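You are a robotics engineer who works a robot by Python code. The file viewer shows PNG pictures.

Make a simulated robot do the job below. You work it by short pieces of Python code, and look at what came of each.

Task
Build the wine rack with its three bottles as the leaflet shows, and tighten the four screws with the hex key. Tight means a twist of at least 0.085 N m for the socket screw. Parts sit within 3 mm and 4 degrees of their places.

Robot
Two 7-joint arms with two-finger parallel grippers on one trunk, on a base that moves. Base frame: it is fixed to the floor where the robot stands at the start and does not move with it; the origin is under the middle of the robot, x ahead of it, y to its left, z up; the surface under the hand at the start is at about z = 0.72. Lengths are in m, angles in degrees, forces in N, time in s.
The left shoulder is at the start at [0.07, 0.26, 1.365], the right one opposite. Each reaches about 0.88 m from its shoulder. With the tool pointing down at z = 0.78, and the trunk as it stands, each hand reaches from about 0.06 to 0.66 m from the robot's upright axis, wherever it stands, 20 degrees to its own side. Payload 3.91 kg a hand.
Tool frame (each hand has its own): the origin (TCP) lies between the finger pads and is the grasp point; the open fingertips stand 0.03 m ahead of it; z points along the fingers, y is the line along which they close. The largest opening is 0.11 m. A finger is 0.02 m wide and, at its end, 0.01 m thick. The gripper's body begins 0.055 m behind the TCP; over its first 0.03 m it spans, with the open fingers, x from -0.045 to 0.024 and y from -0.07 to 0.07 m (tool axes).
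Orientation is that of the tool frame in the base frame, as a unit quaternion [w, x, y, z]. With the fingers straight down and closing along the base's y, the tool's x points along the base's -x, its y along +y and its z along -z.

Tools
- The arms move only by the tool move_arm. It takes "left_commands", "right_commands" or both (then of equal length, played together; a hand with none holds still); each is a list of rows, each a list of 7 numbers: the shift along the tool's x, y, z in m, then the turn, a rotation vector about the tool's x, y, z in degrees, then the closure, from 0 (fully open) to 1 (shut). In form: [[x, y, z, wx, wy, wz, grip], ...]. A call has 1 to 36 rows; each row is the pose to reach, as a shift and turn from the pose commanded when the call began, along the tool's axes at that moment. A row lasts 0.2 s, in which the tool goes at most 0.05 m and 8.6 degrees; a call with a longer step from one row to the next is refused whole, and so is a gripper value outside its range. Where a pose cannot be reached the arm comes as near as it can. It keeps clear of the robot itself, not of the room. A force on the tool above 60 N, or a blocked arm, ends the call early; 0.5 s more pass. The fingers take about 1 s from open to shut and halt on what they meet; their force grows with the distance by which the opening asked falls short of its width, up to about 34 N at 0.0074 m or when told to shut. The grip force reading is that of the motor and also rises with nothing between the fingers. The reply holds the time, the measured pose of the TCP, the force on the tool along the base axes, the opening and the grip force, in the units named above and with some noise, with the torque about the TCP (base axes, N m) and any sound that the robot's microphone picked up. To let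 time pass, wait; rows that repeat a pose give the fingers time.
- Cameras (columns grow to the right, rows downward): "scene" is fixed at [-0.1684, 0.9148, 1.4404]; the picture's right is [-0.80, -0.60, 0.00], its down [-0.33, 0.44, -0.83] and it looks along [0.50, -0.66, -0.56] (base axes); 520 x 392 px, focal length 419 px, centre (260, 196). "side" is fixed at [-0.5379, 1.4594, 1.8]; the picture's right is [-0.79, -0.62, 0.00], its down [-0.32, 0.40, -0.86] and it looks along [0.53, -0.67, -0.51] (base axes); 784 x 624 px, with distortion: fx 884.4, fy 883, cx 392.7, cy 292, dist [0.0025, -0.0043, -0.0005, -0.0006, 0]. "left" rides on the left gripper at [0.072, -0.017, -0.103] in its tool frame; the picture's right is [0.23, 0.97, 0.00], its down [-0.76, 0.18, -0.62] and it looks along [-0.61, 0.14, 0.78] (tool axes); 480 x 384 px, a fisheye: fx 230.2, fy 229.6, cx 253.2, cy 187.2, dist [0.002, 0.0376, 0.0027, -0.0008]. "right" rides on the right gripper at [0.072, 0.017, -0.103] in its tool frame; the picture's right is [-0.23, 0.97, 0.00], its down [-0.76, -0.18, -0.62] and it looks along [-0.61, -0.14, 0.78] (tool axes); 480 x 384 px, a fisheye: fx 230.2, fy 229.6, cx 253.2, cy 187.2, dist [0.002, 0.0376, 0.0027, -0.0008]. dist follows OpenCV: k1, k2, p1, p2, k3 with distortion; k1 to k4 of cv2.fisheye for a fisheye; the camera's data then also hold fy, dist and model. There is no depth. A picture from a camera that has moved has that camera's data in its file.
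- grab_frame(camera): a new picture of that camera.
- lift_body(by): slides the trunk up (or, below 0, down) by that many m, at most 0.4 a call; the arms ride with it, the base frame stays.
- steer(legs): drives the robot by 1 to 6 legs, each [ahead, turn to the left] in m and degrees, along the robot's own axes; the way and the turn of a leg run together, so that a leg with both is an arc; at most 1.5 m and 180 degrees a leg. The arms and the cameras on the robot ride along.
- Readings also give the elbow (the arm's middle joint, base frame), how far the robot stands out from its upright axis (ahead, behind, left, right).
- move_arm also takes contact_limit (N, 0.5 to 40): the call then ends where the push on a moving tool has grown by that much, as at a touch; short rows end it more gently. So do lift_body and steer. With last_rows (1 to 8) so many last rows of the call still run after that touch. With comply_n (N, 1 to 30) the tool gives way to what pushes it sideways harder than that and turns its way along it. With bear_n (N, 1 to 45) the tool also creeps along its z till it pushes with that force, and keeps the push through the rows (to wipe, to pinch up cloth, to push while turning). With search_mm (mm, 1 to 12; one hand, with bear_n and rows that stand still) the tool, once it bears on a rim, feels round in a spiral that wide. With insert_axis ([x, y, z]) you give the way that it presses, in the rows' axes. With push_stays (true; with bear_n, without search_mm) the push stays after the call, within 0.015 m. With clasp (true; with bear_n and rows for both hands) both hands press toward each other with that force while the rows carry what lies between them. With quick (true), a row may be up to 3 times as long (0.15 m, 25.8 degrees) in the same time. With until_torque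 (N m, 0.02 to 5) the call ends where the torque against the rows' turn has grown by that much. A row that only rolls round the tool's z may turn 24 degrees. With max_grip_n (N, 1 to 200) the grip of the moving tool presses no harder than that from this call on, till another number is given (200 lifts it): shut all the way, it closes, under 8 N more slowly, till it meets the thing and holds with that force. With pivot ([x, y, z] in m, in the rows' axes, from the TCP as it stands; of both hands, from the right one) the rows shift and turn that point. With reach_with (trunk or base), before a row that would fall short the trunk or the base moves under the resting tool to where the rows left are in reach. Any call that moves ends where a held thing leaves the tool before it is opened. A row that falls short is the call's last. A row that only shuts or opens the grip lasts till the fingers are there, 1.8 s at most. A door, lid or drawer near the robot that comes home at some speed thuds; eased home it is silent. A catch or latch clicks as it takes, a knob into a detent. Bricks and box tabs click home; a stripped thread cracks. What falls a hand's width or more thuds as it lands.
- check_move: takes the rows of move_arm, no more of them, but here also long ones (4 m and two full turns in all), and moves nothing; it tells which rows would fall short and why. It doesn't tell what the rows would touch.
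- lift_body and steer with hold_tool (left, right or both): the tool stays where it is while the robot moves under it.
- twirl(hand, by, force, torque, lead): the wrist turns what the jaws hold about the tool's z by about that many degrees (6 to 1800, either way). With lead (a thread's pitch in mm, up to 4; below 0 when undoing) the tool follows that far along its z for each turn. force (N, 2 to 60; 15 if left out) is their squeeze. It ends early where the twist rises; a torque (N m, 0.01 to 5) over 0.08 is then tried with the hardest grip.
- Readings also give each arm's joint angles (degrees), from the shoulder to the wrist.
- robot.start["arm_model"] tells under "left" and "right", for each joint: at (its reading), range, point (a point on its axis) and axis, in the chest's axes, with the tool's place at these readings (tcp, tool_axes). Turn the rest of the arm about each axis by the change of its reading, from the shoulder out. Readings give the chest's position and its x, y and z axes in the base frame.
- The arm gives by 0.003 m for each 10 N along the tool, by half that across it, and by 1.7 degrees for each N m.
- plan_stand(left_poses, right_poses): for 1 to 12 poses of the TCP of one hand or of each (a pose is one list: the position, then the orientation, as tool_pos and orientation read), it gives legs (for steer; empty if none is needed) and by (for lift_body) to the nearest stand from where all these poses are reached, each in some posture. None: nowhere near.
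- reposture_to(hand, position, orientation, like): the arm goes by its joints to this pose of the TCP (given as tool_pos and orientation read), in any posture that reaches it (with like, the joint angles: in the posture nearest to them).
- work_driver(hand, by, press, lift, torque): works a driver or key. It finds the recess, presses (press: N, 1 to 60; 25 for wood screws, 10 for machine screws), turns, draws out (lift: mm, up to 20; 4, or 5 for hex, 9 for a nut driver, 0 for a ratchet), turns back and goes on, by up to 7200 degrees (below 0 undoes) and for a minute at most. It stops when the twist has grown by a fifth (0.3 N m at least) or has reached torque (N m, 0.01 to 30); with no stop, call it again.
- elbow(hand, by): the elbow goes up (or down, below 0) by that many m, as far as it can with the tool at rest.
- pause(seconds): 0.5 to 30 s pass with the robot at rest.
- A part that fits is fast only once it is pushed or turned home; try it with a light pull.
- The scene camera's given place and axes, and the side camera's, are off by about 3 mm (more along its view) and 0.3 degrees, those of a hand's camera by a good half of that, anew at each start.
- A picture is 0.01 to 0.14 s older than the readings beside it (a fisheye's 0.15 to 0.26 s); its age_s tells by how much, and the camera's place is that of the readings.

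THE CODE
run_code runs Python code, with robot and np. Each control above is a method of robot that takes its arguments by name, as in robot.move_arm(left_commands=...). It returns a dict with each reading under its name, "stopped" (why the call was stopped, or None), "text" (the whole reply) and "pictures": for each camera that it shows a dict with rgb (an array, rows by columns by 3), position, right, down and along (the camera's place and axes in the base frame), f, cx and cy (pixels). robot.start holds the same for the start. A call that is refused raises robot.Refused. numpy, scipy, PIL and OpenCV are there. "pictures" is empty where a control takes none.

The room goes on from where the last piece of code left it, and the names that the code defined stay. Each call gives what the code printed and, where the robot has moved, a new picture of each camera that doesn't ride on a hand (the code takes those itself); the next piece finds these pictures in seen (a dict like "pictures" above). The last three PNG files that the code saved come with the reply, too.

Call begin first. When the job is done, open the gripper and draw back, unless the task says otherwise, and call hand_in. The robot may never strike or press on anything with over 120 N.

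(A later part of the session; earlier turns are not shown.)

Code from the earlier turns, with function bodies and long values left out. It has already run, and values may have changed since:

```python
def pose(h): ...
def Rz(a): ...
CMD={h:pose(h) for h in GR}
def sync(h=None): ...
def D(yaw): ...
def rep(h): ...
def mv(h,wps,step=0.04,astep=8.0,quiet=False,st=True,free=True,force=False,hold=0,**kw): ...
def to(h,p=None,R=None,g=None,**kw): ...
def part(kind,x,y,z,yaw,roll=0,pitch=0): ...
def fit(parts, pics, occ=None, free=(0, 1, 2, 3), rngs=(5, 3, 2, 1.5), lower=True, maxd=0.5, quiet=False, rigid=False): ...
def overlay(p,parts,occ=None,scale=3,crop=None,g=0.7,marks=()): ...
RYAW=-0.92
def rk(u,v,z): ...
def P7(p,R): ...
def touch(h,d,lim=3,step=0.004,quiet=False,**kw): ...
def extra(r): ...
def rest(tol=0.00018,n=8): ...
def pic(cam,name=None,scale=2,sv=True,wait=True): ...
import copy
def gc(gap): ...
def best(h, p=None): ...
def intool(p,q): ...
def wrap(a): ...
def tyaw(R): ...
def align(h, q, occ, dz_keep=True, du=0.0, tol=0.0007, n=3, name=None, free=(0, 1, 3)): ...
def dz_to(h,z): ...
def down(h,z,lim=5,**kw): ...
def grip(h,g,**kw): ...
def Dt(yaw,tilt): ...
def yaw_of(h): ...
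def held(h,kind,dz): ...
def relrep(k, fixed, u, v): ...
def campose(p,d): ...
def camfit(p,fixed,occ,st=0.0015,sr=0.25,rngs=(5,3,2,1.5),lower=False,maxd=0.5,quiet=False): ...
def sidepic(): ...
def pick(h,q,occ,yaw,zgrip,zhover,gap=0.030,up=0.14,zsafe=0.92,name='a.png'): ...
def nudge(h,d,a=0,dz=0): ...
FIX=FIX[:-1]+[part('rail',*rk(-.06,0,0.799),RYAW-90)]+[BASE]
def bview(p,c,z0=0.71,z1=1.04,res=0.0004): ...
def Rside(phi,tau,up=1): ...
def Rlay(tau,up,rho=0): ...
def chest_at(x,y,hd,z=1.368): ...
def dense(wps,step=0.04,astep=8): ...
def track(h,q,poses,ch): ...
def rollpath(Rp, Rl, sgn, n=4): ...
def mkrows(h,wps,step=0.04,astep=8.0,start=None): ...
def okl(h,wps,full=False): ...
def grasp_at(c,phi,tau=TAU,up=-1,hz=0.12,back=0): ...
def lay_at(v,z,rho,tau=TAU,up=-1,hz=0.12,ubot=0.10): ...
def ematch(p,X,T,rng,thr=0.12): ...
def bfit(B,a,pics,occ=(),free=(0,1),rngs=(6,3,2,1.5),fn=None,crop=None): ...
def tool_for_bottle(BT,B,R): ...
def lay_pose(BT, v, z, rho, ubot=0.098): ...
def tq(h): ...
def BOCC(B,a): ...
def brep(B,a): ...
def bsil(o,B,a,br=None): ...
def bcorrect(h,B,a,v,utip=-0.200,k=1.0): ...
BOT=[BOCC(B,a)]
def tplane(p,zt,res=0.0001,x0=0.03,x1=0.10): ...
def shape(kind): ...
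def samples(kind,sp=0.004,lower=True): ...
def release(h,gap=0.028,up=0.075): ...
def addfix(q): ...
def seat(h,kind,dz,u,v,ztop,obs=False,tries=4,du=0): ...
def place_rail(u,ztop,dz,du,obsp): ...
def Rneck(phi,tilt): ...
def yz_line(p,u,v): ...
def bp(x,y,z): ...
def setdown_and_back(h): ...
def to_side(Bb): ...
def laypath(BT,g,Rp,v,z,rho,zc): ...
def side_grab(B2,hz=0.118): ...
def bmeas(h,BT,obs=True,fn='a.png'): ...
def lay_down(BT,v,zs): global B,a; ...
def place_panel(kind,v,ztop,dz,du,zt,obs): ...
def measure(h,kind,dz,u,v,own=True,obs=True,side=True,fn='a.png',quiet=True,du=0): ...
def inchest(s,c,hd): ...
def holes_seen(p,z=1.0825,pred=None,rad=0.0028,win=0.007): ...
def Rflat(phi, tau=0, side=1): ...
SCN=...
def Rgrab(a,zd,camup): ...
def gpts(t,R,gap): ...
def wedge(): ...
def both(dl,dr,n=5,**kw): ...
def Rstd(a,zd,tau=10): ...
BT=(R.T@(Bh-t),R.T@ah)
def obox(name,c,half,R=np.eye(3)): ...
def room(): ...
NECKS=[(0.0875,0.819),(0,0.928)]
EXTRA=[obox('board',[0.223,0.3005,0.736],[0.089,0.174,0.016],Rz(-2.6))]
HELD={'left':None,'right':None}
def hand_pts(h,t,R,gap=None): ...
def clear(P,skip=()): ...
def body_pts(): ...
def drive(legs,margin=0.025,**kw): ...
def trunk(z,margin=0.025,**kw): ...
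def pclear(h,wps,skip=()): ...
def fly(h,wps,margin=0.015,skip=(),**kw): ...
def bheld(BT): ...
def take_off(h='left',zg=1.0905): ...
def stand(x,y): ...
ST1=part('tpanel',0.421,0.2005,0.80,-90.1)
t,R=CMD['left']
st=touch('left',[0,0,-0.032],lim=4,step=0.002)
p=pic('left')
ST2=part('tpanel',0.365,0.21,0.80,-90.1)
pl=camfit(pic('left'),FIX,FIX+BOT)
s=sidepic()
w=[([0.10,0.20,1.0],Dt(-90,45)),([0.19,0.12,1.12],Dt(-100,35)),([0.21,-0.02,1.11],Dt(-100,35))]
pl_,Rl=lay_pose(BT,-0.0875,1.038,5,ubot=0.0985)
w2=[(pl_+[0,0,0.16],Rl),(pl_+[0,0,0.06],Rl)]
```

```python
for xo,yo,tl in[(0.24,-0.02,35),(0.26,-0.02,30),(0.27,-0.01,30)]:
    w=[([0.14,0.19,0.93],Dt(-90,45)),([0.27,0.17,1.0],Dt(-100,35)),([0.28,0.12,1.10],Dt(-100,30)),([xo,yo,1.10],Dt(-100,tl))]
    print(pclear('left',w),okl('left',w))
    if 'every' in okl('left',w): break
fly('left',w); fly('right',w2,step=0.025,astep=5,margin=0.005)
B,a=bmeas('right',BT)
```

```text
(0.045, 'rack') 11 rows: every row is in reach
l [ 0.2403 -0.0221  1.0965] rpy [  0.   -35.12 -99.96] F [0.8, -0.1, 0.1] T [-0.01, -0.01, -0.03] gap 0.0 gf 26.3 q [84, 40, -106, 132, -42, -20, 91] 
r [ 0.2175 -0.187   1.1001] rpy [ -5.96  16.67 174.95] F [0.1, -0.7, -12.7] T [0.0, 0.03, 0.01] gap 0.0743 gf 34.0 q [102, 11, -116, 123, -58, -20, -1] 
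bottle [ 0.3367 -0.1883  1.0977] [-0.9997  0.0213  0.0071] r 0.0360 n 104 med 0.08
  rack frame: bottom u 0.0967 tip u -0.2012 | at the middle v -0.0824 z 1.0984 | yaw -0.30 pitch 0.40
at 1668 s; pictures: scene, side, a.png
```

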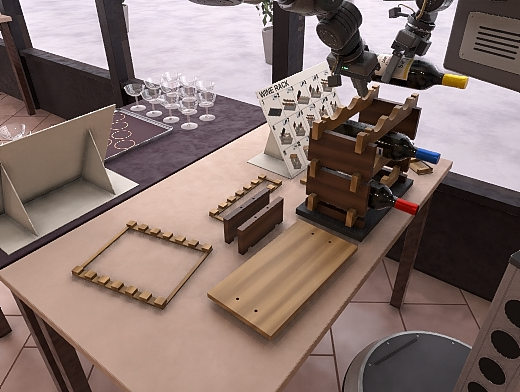

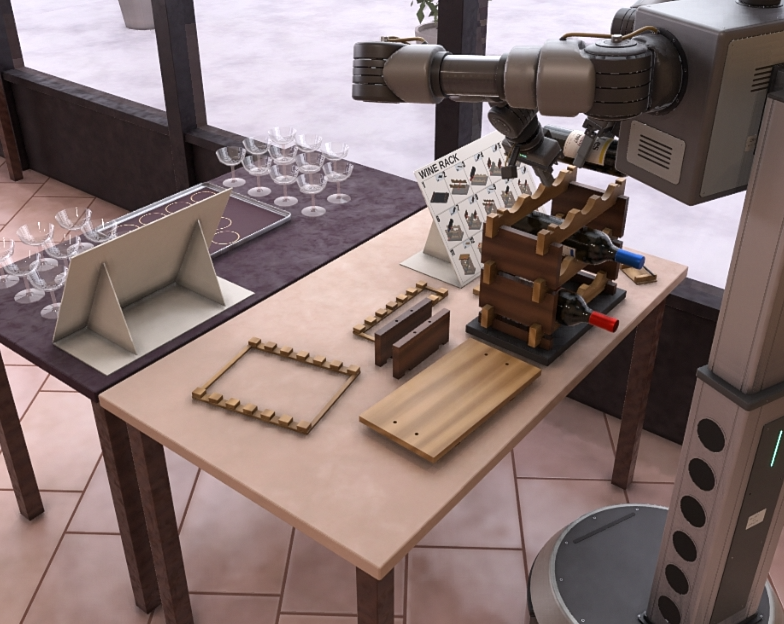

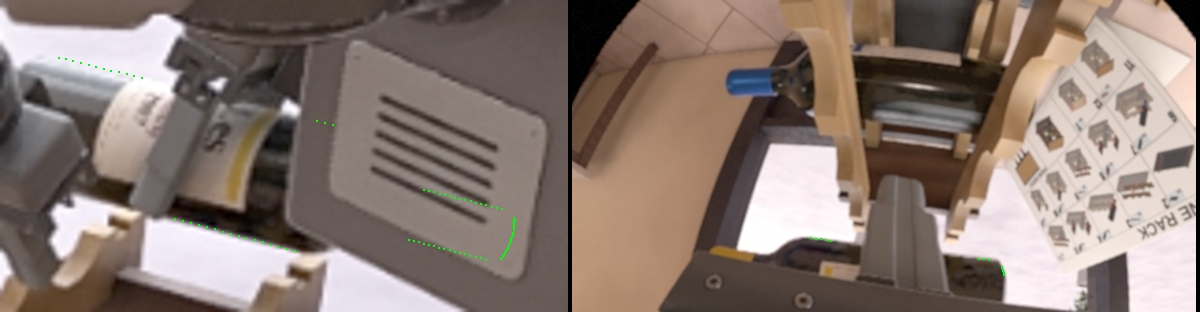

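```python
print(SCN.keys() if isinstance(SCN,dict) else SCN)
def scenepic():
    s=pic('scene'); s.update({kk:SCN[kk] for kk in('position','right','down','along')}); return s
to('right',CMD['right'][0]+[0.001,-0.004,-0.033],step=0.008,contact_limit=6)
w=[([0.24,-0.03,1.085],Dt(-100,47))]; print(pclear('left',w),okl('left',w)); fly('left',w)
def bm(fn='a.png'):
    t,R=pose('right'); B0,a0=t+R@BT[0],R@BT[1]; occ=FIX+BOT+[BOCC(B0,a0)]
    ps=[camfit(scenepic(),FIX,occ,maxd=3,quiet=True),camfit(pic('left'),FIX,occ,quiet=True)]
    B,a=bfit(B0,a0,ps,FIX,free=(0,1,2,3,4),fn=fn); brep(B,a); return B,a
B,a=bm()
```

```text
dict_keys(['position', 'right', 'down', 'along', 'f', 'cx', 'cy', 'age_s', 'rgb', '_f'])
r [ 0.2182 -0.1912  1.0679] rpy [ -6.08  16.68 174.93] F [1.0, -0.2, -11.9] T [0.02, 0.02, 0.04] gap 0.0743 gf 33.6 q [97, 11, -119, 120, -56, -24, -5] 
(0.038, 'rack') 2 rows: every row is in reach
l [ 0.2402 -0.0303  1.0838] rpy [ -0.02 -47.02 -99.73] F [-0.2, 0.5, 0.3] T [-0.03, 0.02, -0.02] gap 0.0 gf 26.7 q [73, 47, -102, 129, -27, -19, 74] 
bottle [ 0.3376 -0.1919  1.0639] [-0.9998  0.0143  0.0102] r 0.0360 n 180 med 0.13
  rack frame: bottom u 0.0977 tip u -0.2003 | at the middle v -0.0866 z 1.0649 | yaw 0.10 pitch 0.58
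at 1675 s; pictures: scene, side, a.png
```

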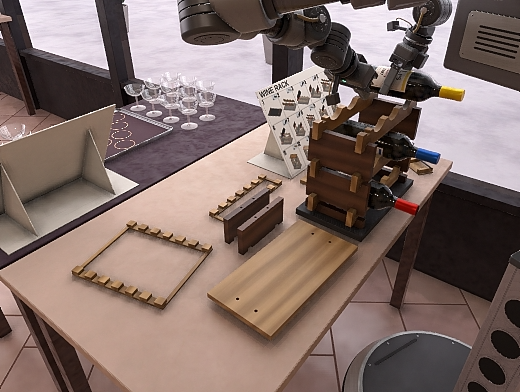

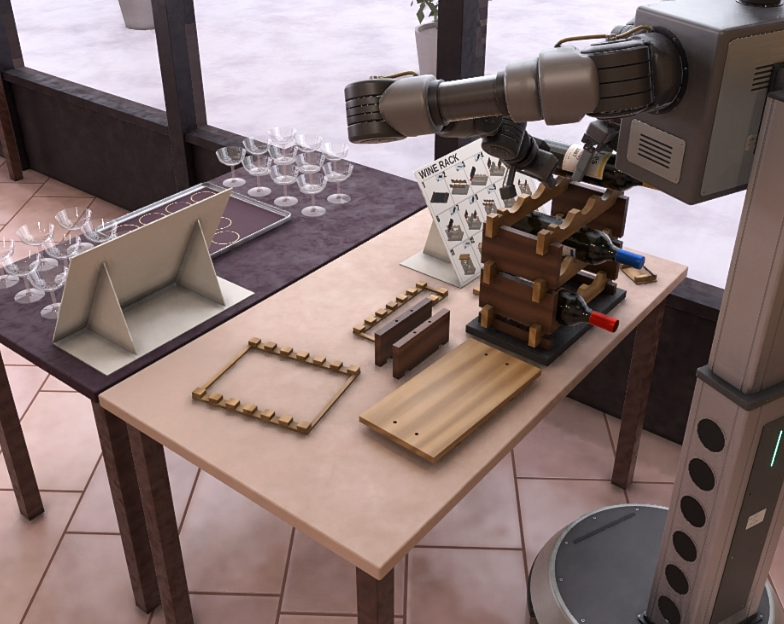

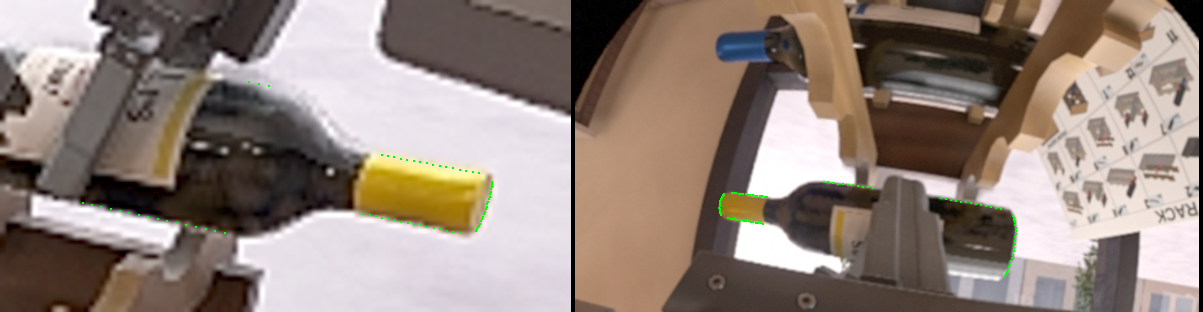

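```python
bcorrect('right',B,a,-0.0875,utip=-0.1990,k=0.8)
B,a=bm(None)
st=touch('right',[0,0,-0.034],lim=11,step=0.002)
B,a=bm(); m=(B+a*0.1)[2]; print(st,m)
```

```text
bottle [ 0.3378 -0.1933  1.0647] [-0.9999  0.0156  0.0026] r 0.0360 n 180 med 0.15
  rack frame: bottom u 0.0980 tip u -0.2000 | at the middle v -0.0879 z 1.0649 | yaw 0.02 pitch 0.15
  ! stopped in row 17 (right hand): the force on the tool changed by as much as was asked; the commanded pose now lies on the row's line, as far along as the tool got []
touch [ 0.2218 -0.1916  1.0404] [1.5, 1.8, -11.0] -> r [ 0.2217 -0.1911  1.0402] rpy [ -5.86  17.27 175.05] F [0.4, 1.8, -9.2] T [0.03, 0.03, 0.06] gap 0.0743 gf 34.2 q [95, 11, -120, 119, -54, -26, -7] 
bottle [ 0.3404 -0.195   1.0387] [-0.9996  0.0243 -0.0106] r 0.0360 n 189 med 0.19
  rack frame: bottom u 0.1006 tip u -0.1974 | at the middle v -0.0886 z 1.0376 | yaw -0.47 pitch -0.61
stopped in row 17 (right hand): the force on the tool changed by as much as was asked; the commanded pose now lies on the row's line, as far along as the tool got 1.0375964353929723
at 1683 s; pictures: scene, side, a.png
```

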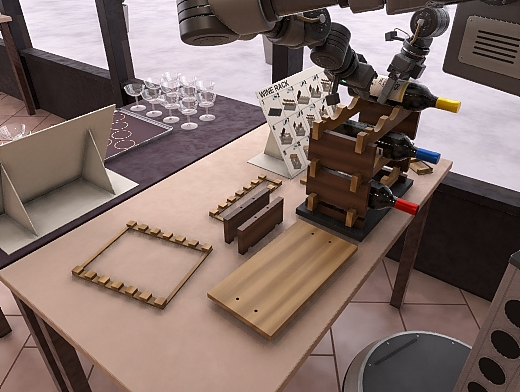

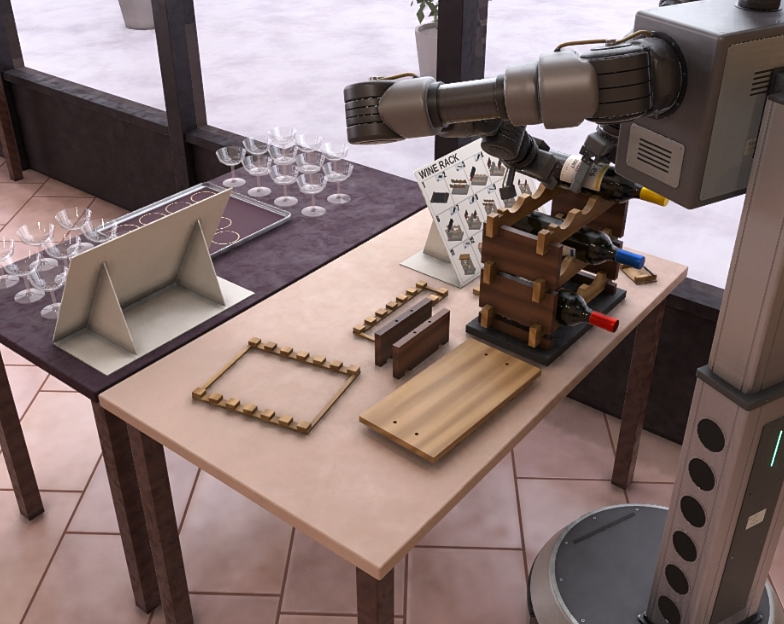

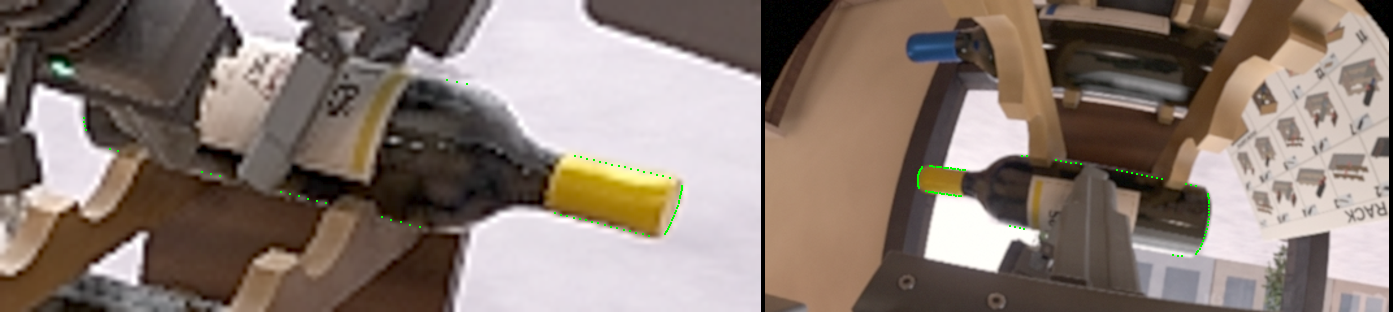

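```python
to('right',CMD['right'][0]+[-0.0013,0,0.0],free=False)
B,a=bm(None)
to('right',CMD['right'][0]+[0,0.0005,-0.002],free=False)
B,a=bm(None)
```

```text
r [ 0.2199 -0.1926  1.041 ] rpy [ -5.86  17.27 175.05] F [1.6, 1.1, -8.8] T [0.0, 0.02, 0.11] gap 0.0743 gf 34.3 q [95, 11, -120, 119, -54, -26, -7] 
bottle [ 0.3394 -0.195   1.0388] [-0.9996  0.0247 -0.0101] r 0.0360 n 186 med 0.19
  rack frame: bottom u 0.0995 tip u -0.1984 | at the middle v -0.0887 z 1.0378 | yaw -0.50 pitch -0.58
r [ 0.2189 -0.1911  1.0418] rpy [ -5.86  17.27 175.05] F [1.8, -0.3, 0.5] T [0.0, -0.01, 0.04] gap 0.0743 gf 34.0 q [95, 11, -120, 119, -54, -26, -7] 
bottle [ 0.3393 -0.1944  1.0384] [-0.9998  0.0204 -0.0088] r 0.0360 n 188 med 0.21
  rack frame: bottom u 0.0995 tip u -0.1985 | at the middle v -0.0885 z 1.0375 | yaw -0.25 pitch -0.51
at 1689 s; pictures: scene, side
```

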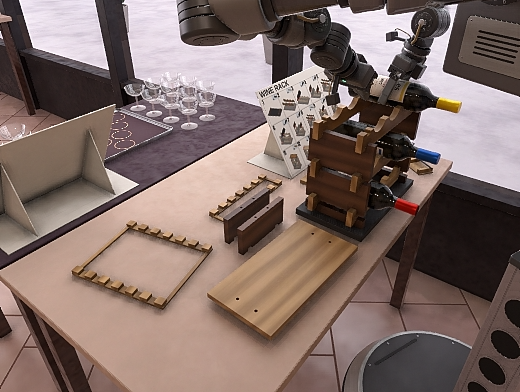

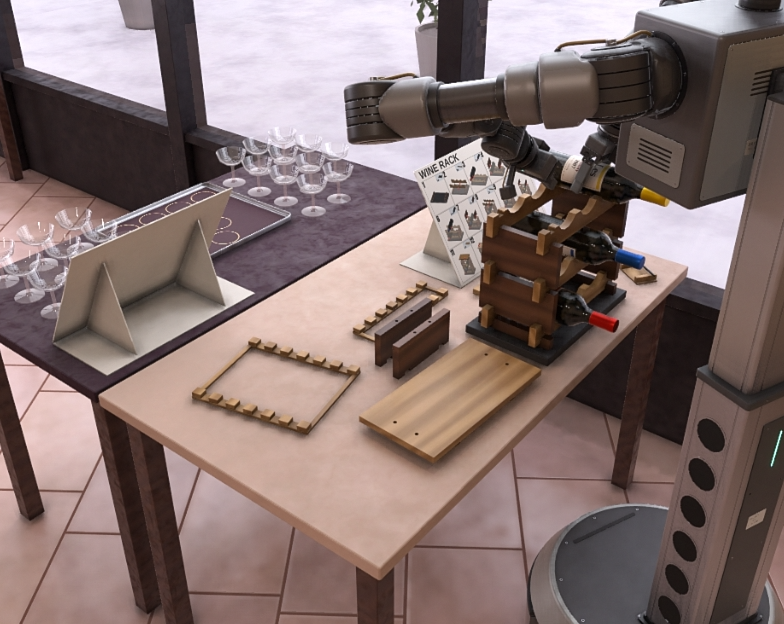

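```python
grip('right',gc(0.080)); grip('right',gc(0.098)); HELD['right']=None
t,R=CMD['right']; mv('right',[(t-R[:,2]*0.085,R)],step=0.012,contact_limit=5)
occ=FIX+BOT+[BOCC(B,a)]
ps=[camfit(scenepic(),FIX,occ,maxd=3,quiet=True),camfit(pic('left'),FIX,occ,quiet=True),camfit(pic('right'),FIX,occ,quiet=True)]
B,a=bfit(B,a,ps,FIX,free=(0,1,2,3,4),fn='a.png'); brep(B,a); BOT.append(BOCC(B,a)); NECKS.append((-0.0875,1.038)); RTOP=1.075
```

```text
r [ 0.2169 -0.1919  1.0409] rpy [ -5.83  17.16 175.17] F [-0.1, -0.4, 0.4] T [0.03, 0.02, 0.0] gap 0.0801 gf 0.0 q [95, 11, -120, 119, -54, -26, -7] 
r [ 0.2174 -0.1926  1.0416] rpy [ -5.83  17.16 175.17] F [0.0, 1.0, 0.7] T [-0.01, 0.0, 0.0] gap 0.0979 gf 0.1 q [95, 11, -120, 119, -54, -26, -7] 
r [ 0.1923 -0.1975  1.1169] rpy [ -5.83  17.16 175.17] F [-0.6, 0.3, -0.3] T [-0.04, -0.01, 0.0] gap 0.0979 gf 0.0 q [105, 14, -116, 130, -60, -20, 4] 
bottle [ 0.3383 -0.193   1.0393] [-0.9998  0.0188 -0.0101] r 0.0360 n 278 med 0.26
  rack frame: bottom u 0.0984 tip u -0.1996 | at the middle v -0.0873 z 1.0383 | yaw -0.16 pitch -0.58
at 1700 s; pictures: scene, side, a.png
```

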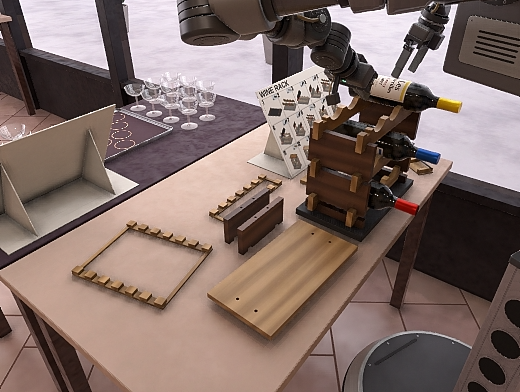

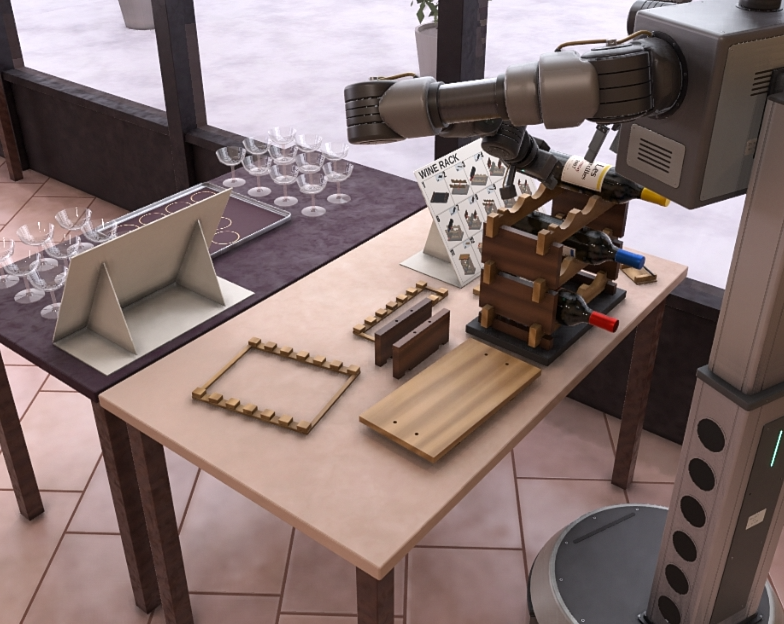

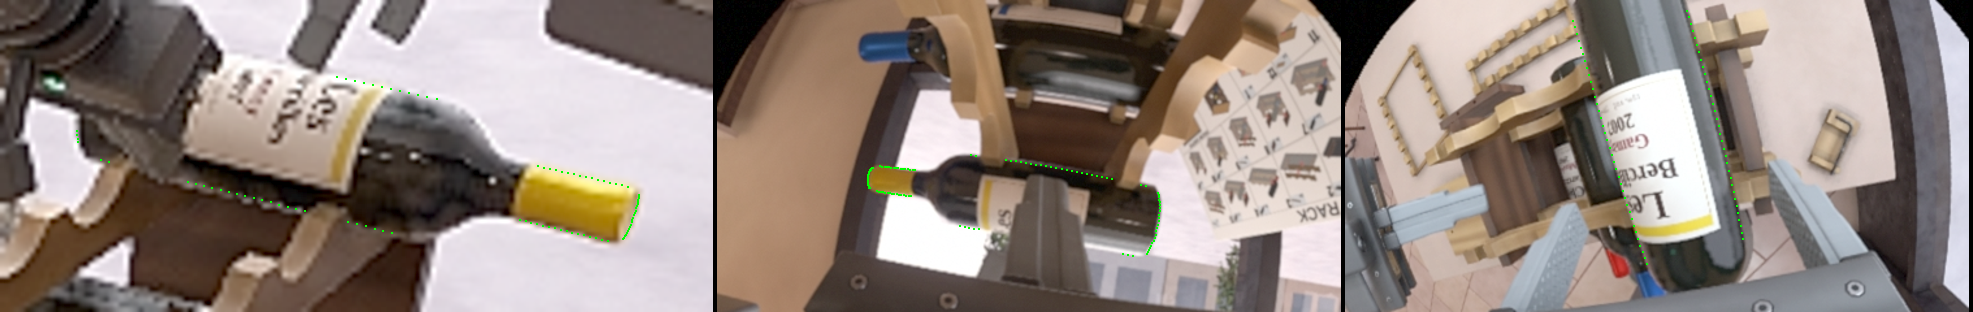

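```python
K=copy.deepcopy(FIX); fit(K[8:12],ps[1:],K+BOT,free=(0,1,2,3,5),maxd=3)
t,R=CMD['right']
w=[(t+[0.0,-0.02,0.04],R,1),([0.17,-0.33,1.17],Dt(-240,25),1),([0.15,-0.39,1.14],Dt(-300,35),1)]
print(pclear('right',w),okl('right',w)); fly('right',w)
t,R=CMD['left']
w=[(t+[0.02,0.06,0.04],Dt(-100,30),gc(0.028)),([0.36,0.21,1.10],D(-90),gc(0.028)),([0.365,0.21,0.93],D(-90),gc(0.028))]
print(pclear('left',w),okl('left',w)); fly('left',w,margin=0.005)
o=pick('left',ST2,[ST1],-90,0.808,0.85,gap=0.028,up=0.14,zsafe=0.90)
```

```text
panel [ 0.2439  0.0412  0.9881 -1.6325  0.     -0.4277] n 100 med 0.18 moved [ 0.32  0.1  -0.36 -0.71  0.   -0.43]
panel [ 0.2371 -0.2485  0.9891 -0.625   0.     -3.5819] n 101 med 0.17 moved [-1.88  0.41  0.61  0.29  0.   -3.58]
rail [  0.3012  -0.105    1.0188 -90.966    0.      -0.1546] n 406 med 0.22 moved [-0.12 -0.1   0.33 -0.05  0.   -0.15]
rail [  0.1823  -0.1029   1.0185 -90.7697   0.      -0.0044] n 280 med 0.26 moved [ 0.96  0.06 -0.01  0.15  0.   -0.  ]
(0.017, 'rack') 18 rows: every row is in reach
r [ 0.1495 -0.3939  1.1385] rpy [  0.28 -34.95  59.92] F [0.0, -0.1, -1.3] T [0.0, -0.01, 0.03] gap 0.0002 gf 26.3 q [97, 63, -110, 118, -46, 13, 64] 
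(-0.009, 'rack') 12 rows: every row is in reach
Traceback (most recent call last):
  File "code136", line 7, in <module>
    print(pclear('left',w),okl('left',w)); fly('left',w,margin=0.005)
                                           ~~~^^^^^^^^^^^^^^^^^^^^^^^
  File "code114", line 54, in fly
    if c[0]<margin: raise RuntimeError('NOT MOVED, clearance %s'%(c,))
                    ^^^^^^^^^^^^^^^^^^^^^^^^^^^^^^^^^^^^^^^^^^^^^^^^^^
RuntimeError: NOT MOVED, clearance (-0.009, 'rack')
at 1705 s; pictures: scene, side
```

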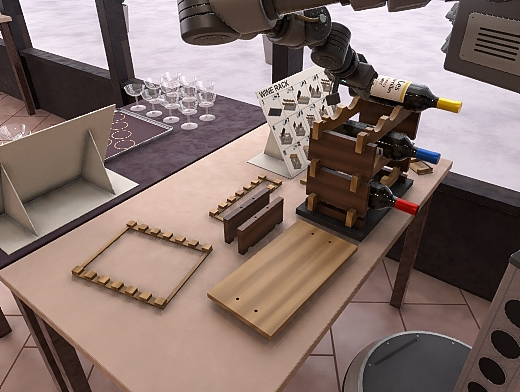

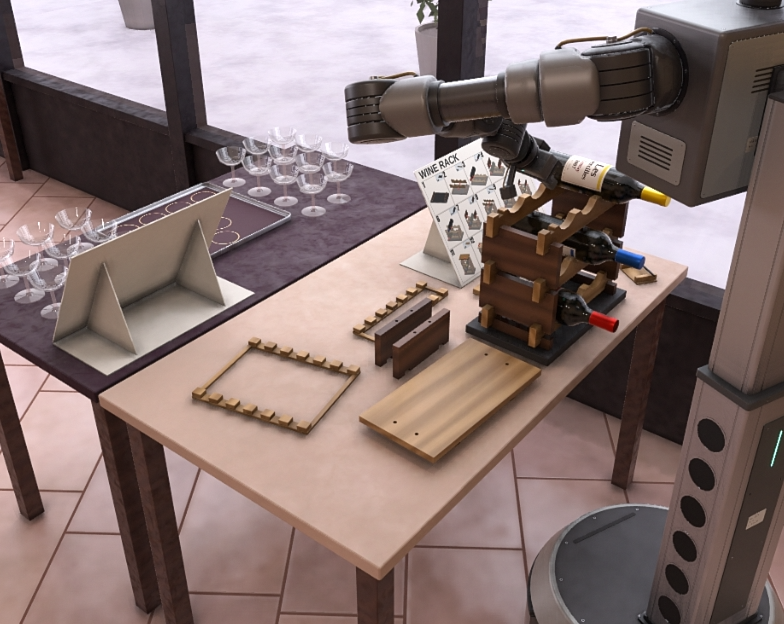

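```python
t,R=CMD['left']
mv('left',[(t+[0.02,0.04,0.045],Dt(-100,35),gc(0.028))])
w=[([0.36,0.21,1.13],D(-90),gc(0.028)),([0.365,0.21,0.93],D(-90),gc(0.028))]
print(pclear('left',w),okl('left',w)); fly('left',w,margin=0.005)
o=pick('left',ST2,[ST1],-90,0.808,0.85,gap=0.028,up=0.14,zsafe=0.90)
```

```text
l [0.2599 0.0078 1.1282] rpy [ -0.03 -35.1  -99.86] F [-0.3, 1.0, 0.1] T [-0.01, 0.0, 0.0] gap 0.0282 gf 0.1 q [89, 47, -103, 134, -45, -13, 91] 
(0.021, 'rack') 10 rows: every row is in reach
l [0.3641 0.2113 0.9288] rpy [  0.08  -0.08 -89.68] F [-0.2, 0.0, 0.2] T [-0.03, -0.04, 0.04] gap 0.0282 gf 0.0 q [80, 49, -122, 104, -53, -16, 75] 
 align: part [  0.3645   0.2125   0.8    -89.8961] off mm [0.9 1.7] deg -0.17
 align: part [  0.3644   0.2111   0.8    -89.8699] off mm [-0.3 -0.4] deg 0.34
 align: part [  0.3653   0.2135   0.8    -89.9111] off mm [-0.3 -0.2] deg -0.15
l [0.3652 0.2139 0.8083] rpy [  0.08  -0.08 -89.76] F [-0.5, 0.2, 0.8] T [0.01, 0.01, -0.01] gap 0.0157 gf 34.0 q [64, 41, -122, 84, -39, -14, 64] 
l [0.3657 0.2156 0.9473] rpy [  0.     0.   -89.76] F [0.6, 0.1, -1.2] T [0.0, 0.02, 0.01] gap 0.0157 gf 33.8 q [82, 50, -121, 106, -55, -15, 75] 
tpanel [  0.3655   0.2145   0.939  -89.798    0.       0.9039] n 47 med 0.08 moved [ 0.06 -0.77  1.59  0.01  0.    0.9 ]
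in hand [-0.8  0.   6.7] expected dz -8.3
at 1733 s; pictures: scene, side, a.png
```

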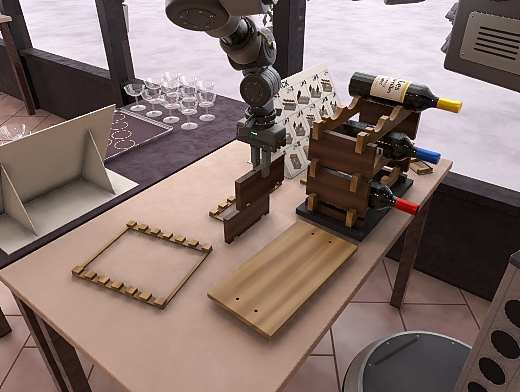

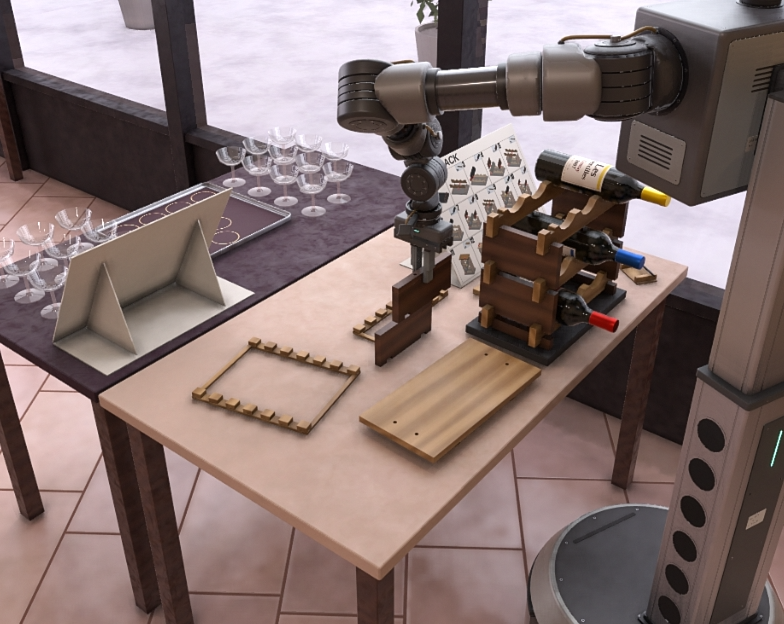

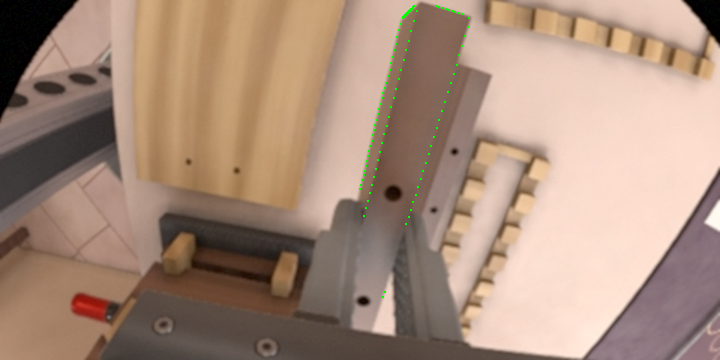

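```python
EXTRA.pop(); print([e[0] for e in EXTRA])
print(place_panel('tpanel',-0.145,1.0825,-0.0078,-0.0004,1.19,True))
```

```text
['board', 'st1']
l [ 0.2387 -0.2475  1.1195] rpy [  0.11   0.   178.85] F [0.2, 0.2, -1.6] T [-0.03, 0.05, -0.02] gap 0.0157 gf 33.8 q [103, -19, -115, 74, -65, 19, 26] 
  off mm [1.6 0. ] top 1.1112 yaw -0.49 pitch 0.37
  off mm [-0.9  0.5] top 1.1037 yaw 0.19 pitch 0.30
  off mm [ 0.4 -0.3] top 1.1036 yaw -0.76 pitch 0.14
  off mm [ 0.4 -0.4] top 1.1036 yaw -0.82 pitch 0.16
  off mm [0.2 0.6] top 1.1033 yaw 0.76 pitch 0.47
  ! stopped in row 10 (left hand): the force on the tool changed by as much as was asked; the commanded pose now lies on the row's line, as far along as the tool got []
touch [ 0.239  -0.2478  1.0972] [-0.8, -0.9, -1.4] -> l [ 0.2389 -0.2477  1.0975] rpy [  0.23   0.   179.43] F [-1.1, -0.9, -0.9] T [-0.01, 0.05, -0.04] gap 0.0157 gf 34.2 q [100, -20, -116, 73, -64, 17, 26] 
  off mm [-0.9 -1.1] top 1.0894 yaw 0.13 pitch 0.21
  ! stopped in row 4 (left hand): the force on the tool changed by as much as was asked; the commanded pose now lies on the row's line, as far along as the tool got []
touch [ 0.2392 -0.2487  1.0969] [-0.2, 0.4, -0.4] -> l [ 0.2389 -0.2487  1.0966] rpy [  0.23  -0.11 179.2 ] F [-0.5, 0.2, -0.9] T [-0.04, 0.03, 0.0] gap 0.0157 gf 34.3 q [100, -19, -116, 73, -64, 17, 26] 
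  off mm [-0.5 -0.5] top 1.0880 yaw -0.08 pitch 0.13
touch [ 0.2402 -0.2477  1.0896] [-0.3, -0.1, 4.2] -> l [ 0.2405 -0.2476  1.0896] rpy [  0.34   0.   179.31] F [0.1, -0.8, 4.6] T [0.05, -0.01, -0.04] gap 0.0157 gf 33.9 q [99, -20, -116, 72, -64, 17, 25] 
  off mm [-0.  -0.3] top 1.0819 yaw -0.35 pitch 0.02
SEATED
True
at 1769 s; pictures: scene, side, a.png
```

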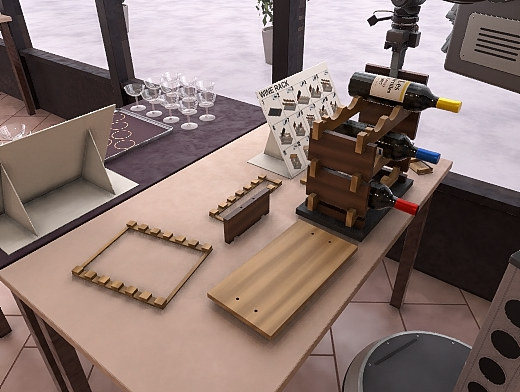

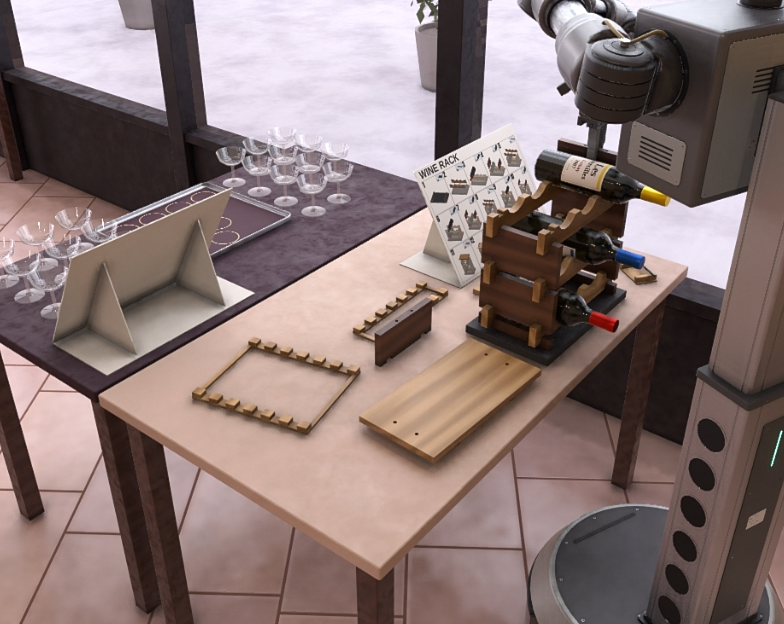

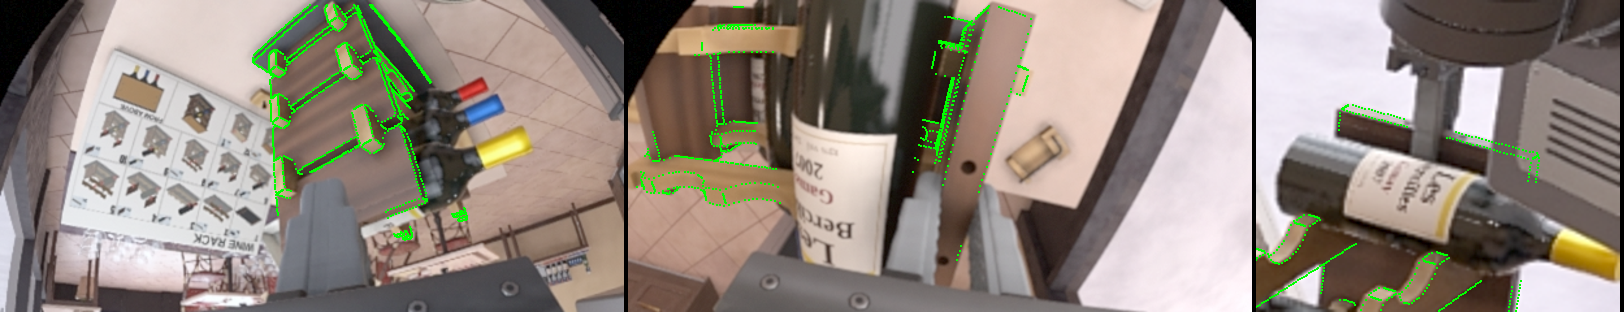

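```python
release('left',gap=0.026,up=0.06); addfix(part('tpanel',*rk(0,-0.145,1.0825),RYAW)); RTOP=1.083
p=camfit(pic('left'),FIX,FIX+BOT); holes_seen(p)
w=[([0.36,0.0,1.15],D(-160),gc(0.028)),([0.42,0.2,1.12],D(-90),gc(0.028)),([0.421,0.2,0.93],D(-90),gc(0.028))]
print(pclear('left',w),okl('left',w)); fly('left',w,margin=0.005)
o=pick('left',ST1,[],-90,0.808,0.85,gap=0.028,up=0.14,zsafe=0.90); EXTRA.pop()
```

```text
l [ 0.24   -0.2476  1.0898] rpy [  0.23  -0.11 179.2 ] F [0.4, -0.9, 0.0] T [-0.02, -0.01, 0.0] gap 0.0254 gf 0.1 q [99, -20, -116, 72, -64, 17, 25] 
cam moved mm [-1.9  0.1  0.2] deg [ 0.05  0.04 -0.26] n 626 med 0.28
  hole 2 off mm [-0.52 -0.37] dist 0.18
  hole 3 off mm [-0.3  -0.19] dist 0.20
(0.028, 'rack') 19 rows: every row is in reach
l [0.4202 0.2008 0.9265] rpy [  0.24   0.08 -90.  ] F [-0.8, 0.7, -0.7] T [-0.01, -0.01, 0.02] gap 0.0275 gf 0.1 q [82, 45, -123, 92, -52, -7, 69] 
 align: part [  0.4212   0.2009   0.8    -90.1365] off mm [-0.3  0.1] deg -0.19
l [0.4219 0.1997 0.8065] rpy [ -0.16  -0.32 -90.  ] F [0.2, 0.8, 0.1] T [0.0, -0.02, 0.03] gap 0.0158 gf 34.1 q [65, 36, -120, 70, -41, -5, 60] 
l [0.4204 0.2001 0.946 ] rpy [ -0.16  -0.16 -90.  ] F [0.7, 0.5, -1.6] T [0.0, 0.0, 0.02] gap 0.0158 gf 33.9 q [82, 47, -117, 94, -57, -8, 69] 
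tpanel [  0.4195   0.1991   0.9401 -89.9512   0.       0.2934] n 45 med 0.04 moved [0.05 1.2  0.44 0.1  0.   0.29]
in hand [1.2 0.1 6. ] expected dz -6.5
at 1798 s; pictures: scene, side, a.png
```

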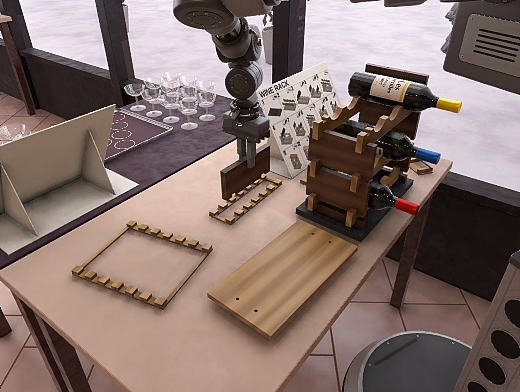

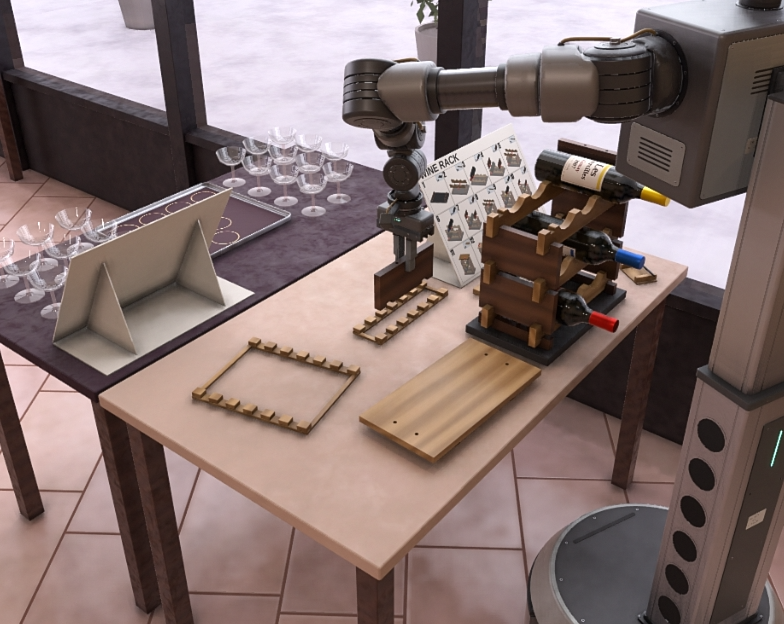

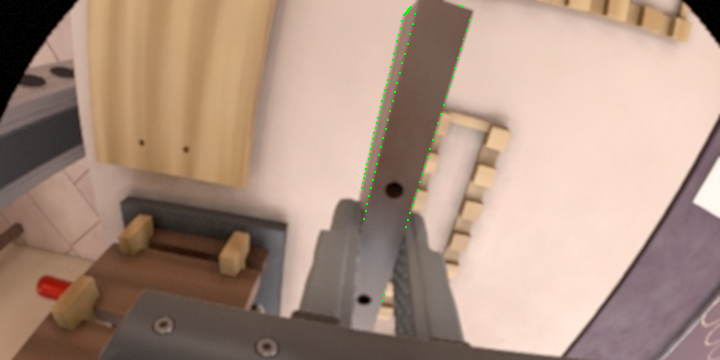

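```python
w=[([0.15,-0.36,1.19],Dt(-300,35)),([0.17,-0.15,1.18],Dt(-295,40)),([0.17,-0.12,1.155],Dt(-295,40))]
print(pclear('right',w),okl('right',w)); fly('right',w)
print(okl('left',[([0.42,0.2,1.145],D(-90)),(rk(0.12,0.15,1.145),D(-180.9)),(rk(0,0.145,1.145),D(-180.9)),(rk(0,0.145,1.088),D(-180.9))]))
print(place_panel('tpanel',0.145,1.0825,-0.0063,0.001,1.145,True))
```

```text
(0.043, 'rack') 8 rows: every row is in reach
r [ 0.1692 -0.1192  1.1564] rpy [ -0.2  -39.74  65.32] F [-0.3, -0.9, -0.2] T [0.01, -0.01, 0.01] gap 0.0002 gf 25.8 q [92, 28, -103, 134, -41, -16, 99] 
20 rows: every row is in reach
l [0.2429 0.0435 1.1196] rpy [  0.11   0.23 178.85] F [-0.1, -1.2, -1.7] T [0.02, -0.01, 0.0] gap 0.0158 gf 34.0 q [105, 21, -114, 134, -67, -3, 41] 
  off mm [-0.1  1. ] top 1.1121 yaw -0.51 pitch 0.63
  off mm [0.4 1.2] top 1.1023 yaw -0.74 pitch 0.54
  off mm [ 0.3 -0.7] top 1.1028 yaw -0.16 pitch 0.48
  ! stopped in row 13 (left hand): the force on the tool changed by as much as was asked; the commanded pose now lies on the row's line, as far along as the tool got []
touch [0.2415 0.0421 1.0889] [-1.0, 0.3, -0.9] -> l [0.2415 0.0422 1.089 ] rpy [ -0.11  -0.   178.97] F [-1.0, 0.5, -1.2] T [0.0, -0.02, -0.06] gap 0.0158 gf 34.0 q [101, 20, -117, 132, -66, -7, 39] 
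  off mm [ 0.6 -0.7] top 1.0824 yaw -0.40 pitch -0.24
SEATED
True
at 1823 s; pictures: scene, side, a.png
```

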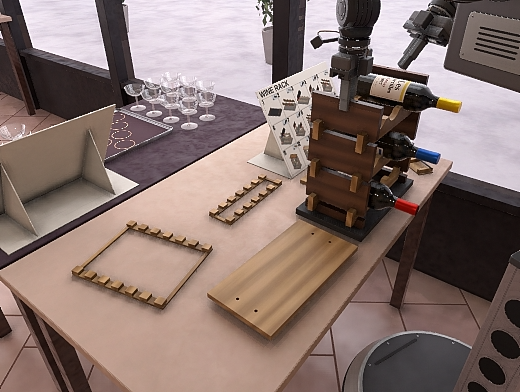

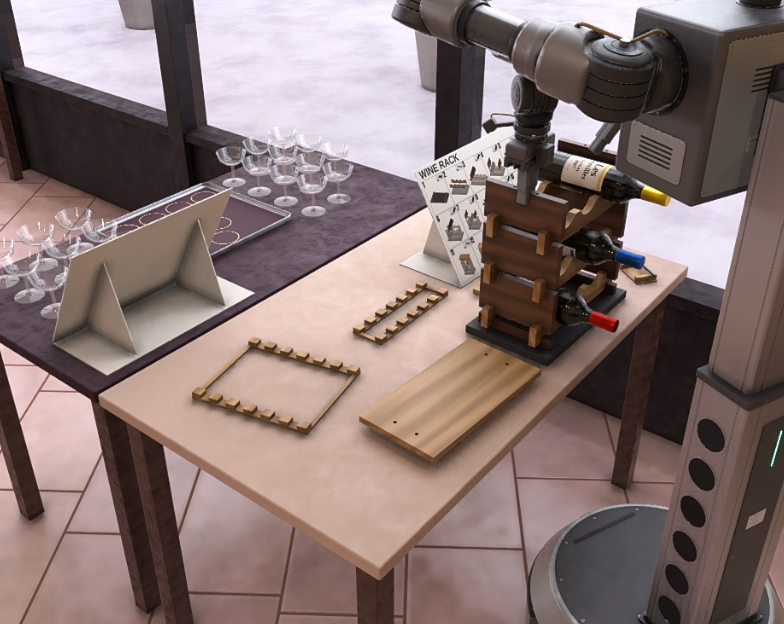

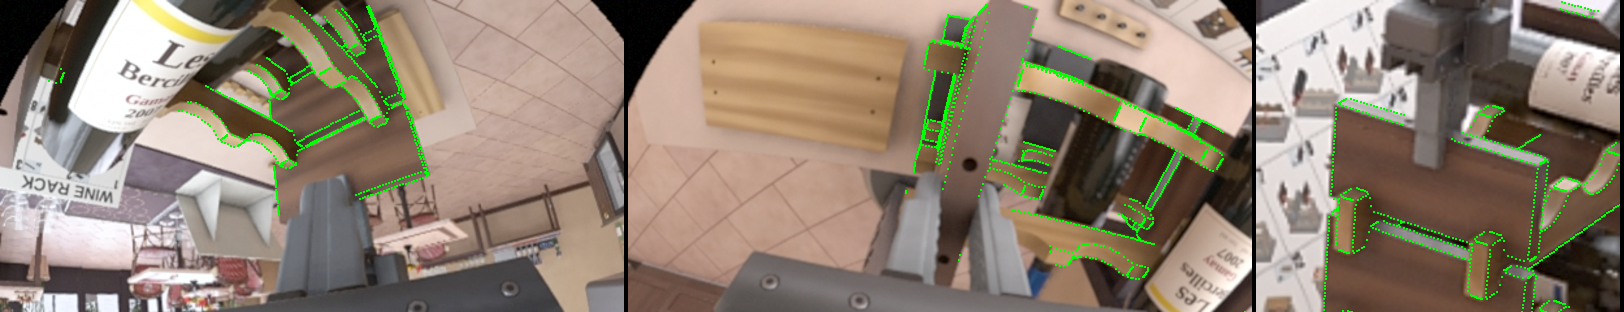

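```python
release('left',gap=0.028,up=0.06); addfix(part('tpanel',*rk(0,0.145,1.0825),RYAW))
p=camfit(pic('left'),FIX,FIX+BOT); holes_seen(p); overlay(p,FIX,FIX+BOT,scale=2).save('a.png')
w=[([0.17,-0.16,1.19],Dt(-295,40)),([0.17,-0.36,1.19],Dt(-240,25)),([0.18,-0.40,1.15],D(-180))]
print(pclear('right',w),okl('right',w)); fly('right',w)
fly('left',[(rk(0,0.0,1.16),D(-180.9))]); p=camfit(pic('left'),FIX,FIX+BOT); holes_seen(p)
fly('left',[(rk(0,-0.13,1.15),D(-180.9))]); p=camfit(pic('left'),FIX,FIX+BOT); holes_seen(p); overlay(p,FIX,FIX+BOT,scale=2).save('b.png')
```

```text
l [0.2417 0.0422 1.0895] rpy [ -0.11  -0.   178.97] F [-0.1, -0.2, 0.3] T [-0.01, 0.0, 0.02] gap 0.0276 gf 0.2 q [101, 20, -117, 132, -66, -7, 39] 
cam moved mm [ 0.2  1.5 -1.6] deg [-0.32  0.22  0.01] n 683 med 0.36
  hole 0 off mm [-0.04 -0.23] dist 0.18
  hole 1 off mm [ 0.43 -0.27] dist 0.20
  hole 3 off mm [ 0.36 -1.09] dist 0.36
(0.055, 'rack') 17 rows: every row is in reach
r [ 0.1817 -0.3986  1.1513] rpy [  -0.11    0.11 -179.77] F [-0.5, 1.2, 0.0] T [0.03, -0.03, 0.01] gap 0.0002 gf 25.7 q [114, 35, -124, 114, -64, 10, -37] 
l [ 0.2421 -0.1019  1.1578] rpy [ -0.11  -0.   178.97] F [-0.8, -0.6, -0.1] T [0.01, -0.01, 0.03] gap 0.0276 gf 0.0 q [107, 3, -108, 111, -68, 10, 38] 
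cam moved mm [-0.2  1.4  0.3] deg [-0.    0.12 -0.17] n 655 med 0.29
  hole 0 off mm [ 0.29 -0.06] dist 0.23
  hole 1 off mm [0.3  0.01] dist 0.24
  hole 2 off mm [ 0.27 -0.69] dist 0.25
  hole 3 off mm [ 0.17 -0.62] dist 0.26
l [ 0.2386 -0.2327  1.1508] rpy [ -0.11  -0.   178.97] F [0.3, 0.2, 0.1] T [0.03, 0.0, 0.0] gap 0.0276 gf 0.0 q [106, -16, -111, 79, -68, 20, 28] 
cam moved mm [0.3 1.4 1.4] deg [-0.02  0.2  -0.29] n 629 med 0.28
  hole 2 off mm [-0.16 -0.52] dist 0.18
  hole 3 off mm [-0.25 -0.43] dist 0.20
at 1841 s; pictures: scene, side, a.png, b.png
```

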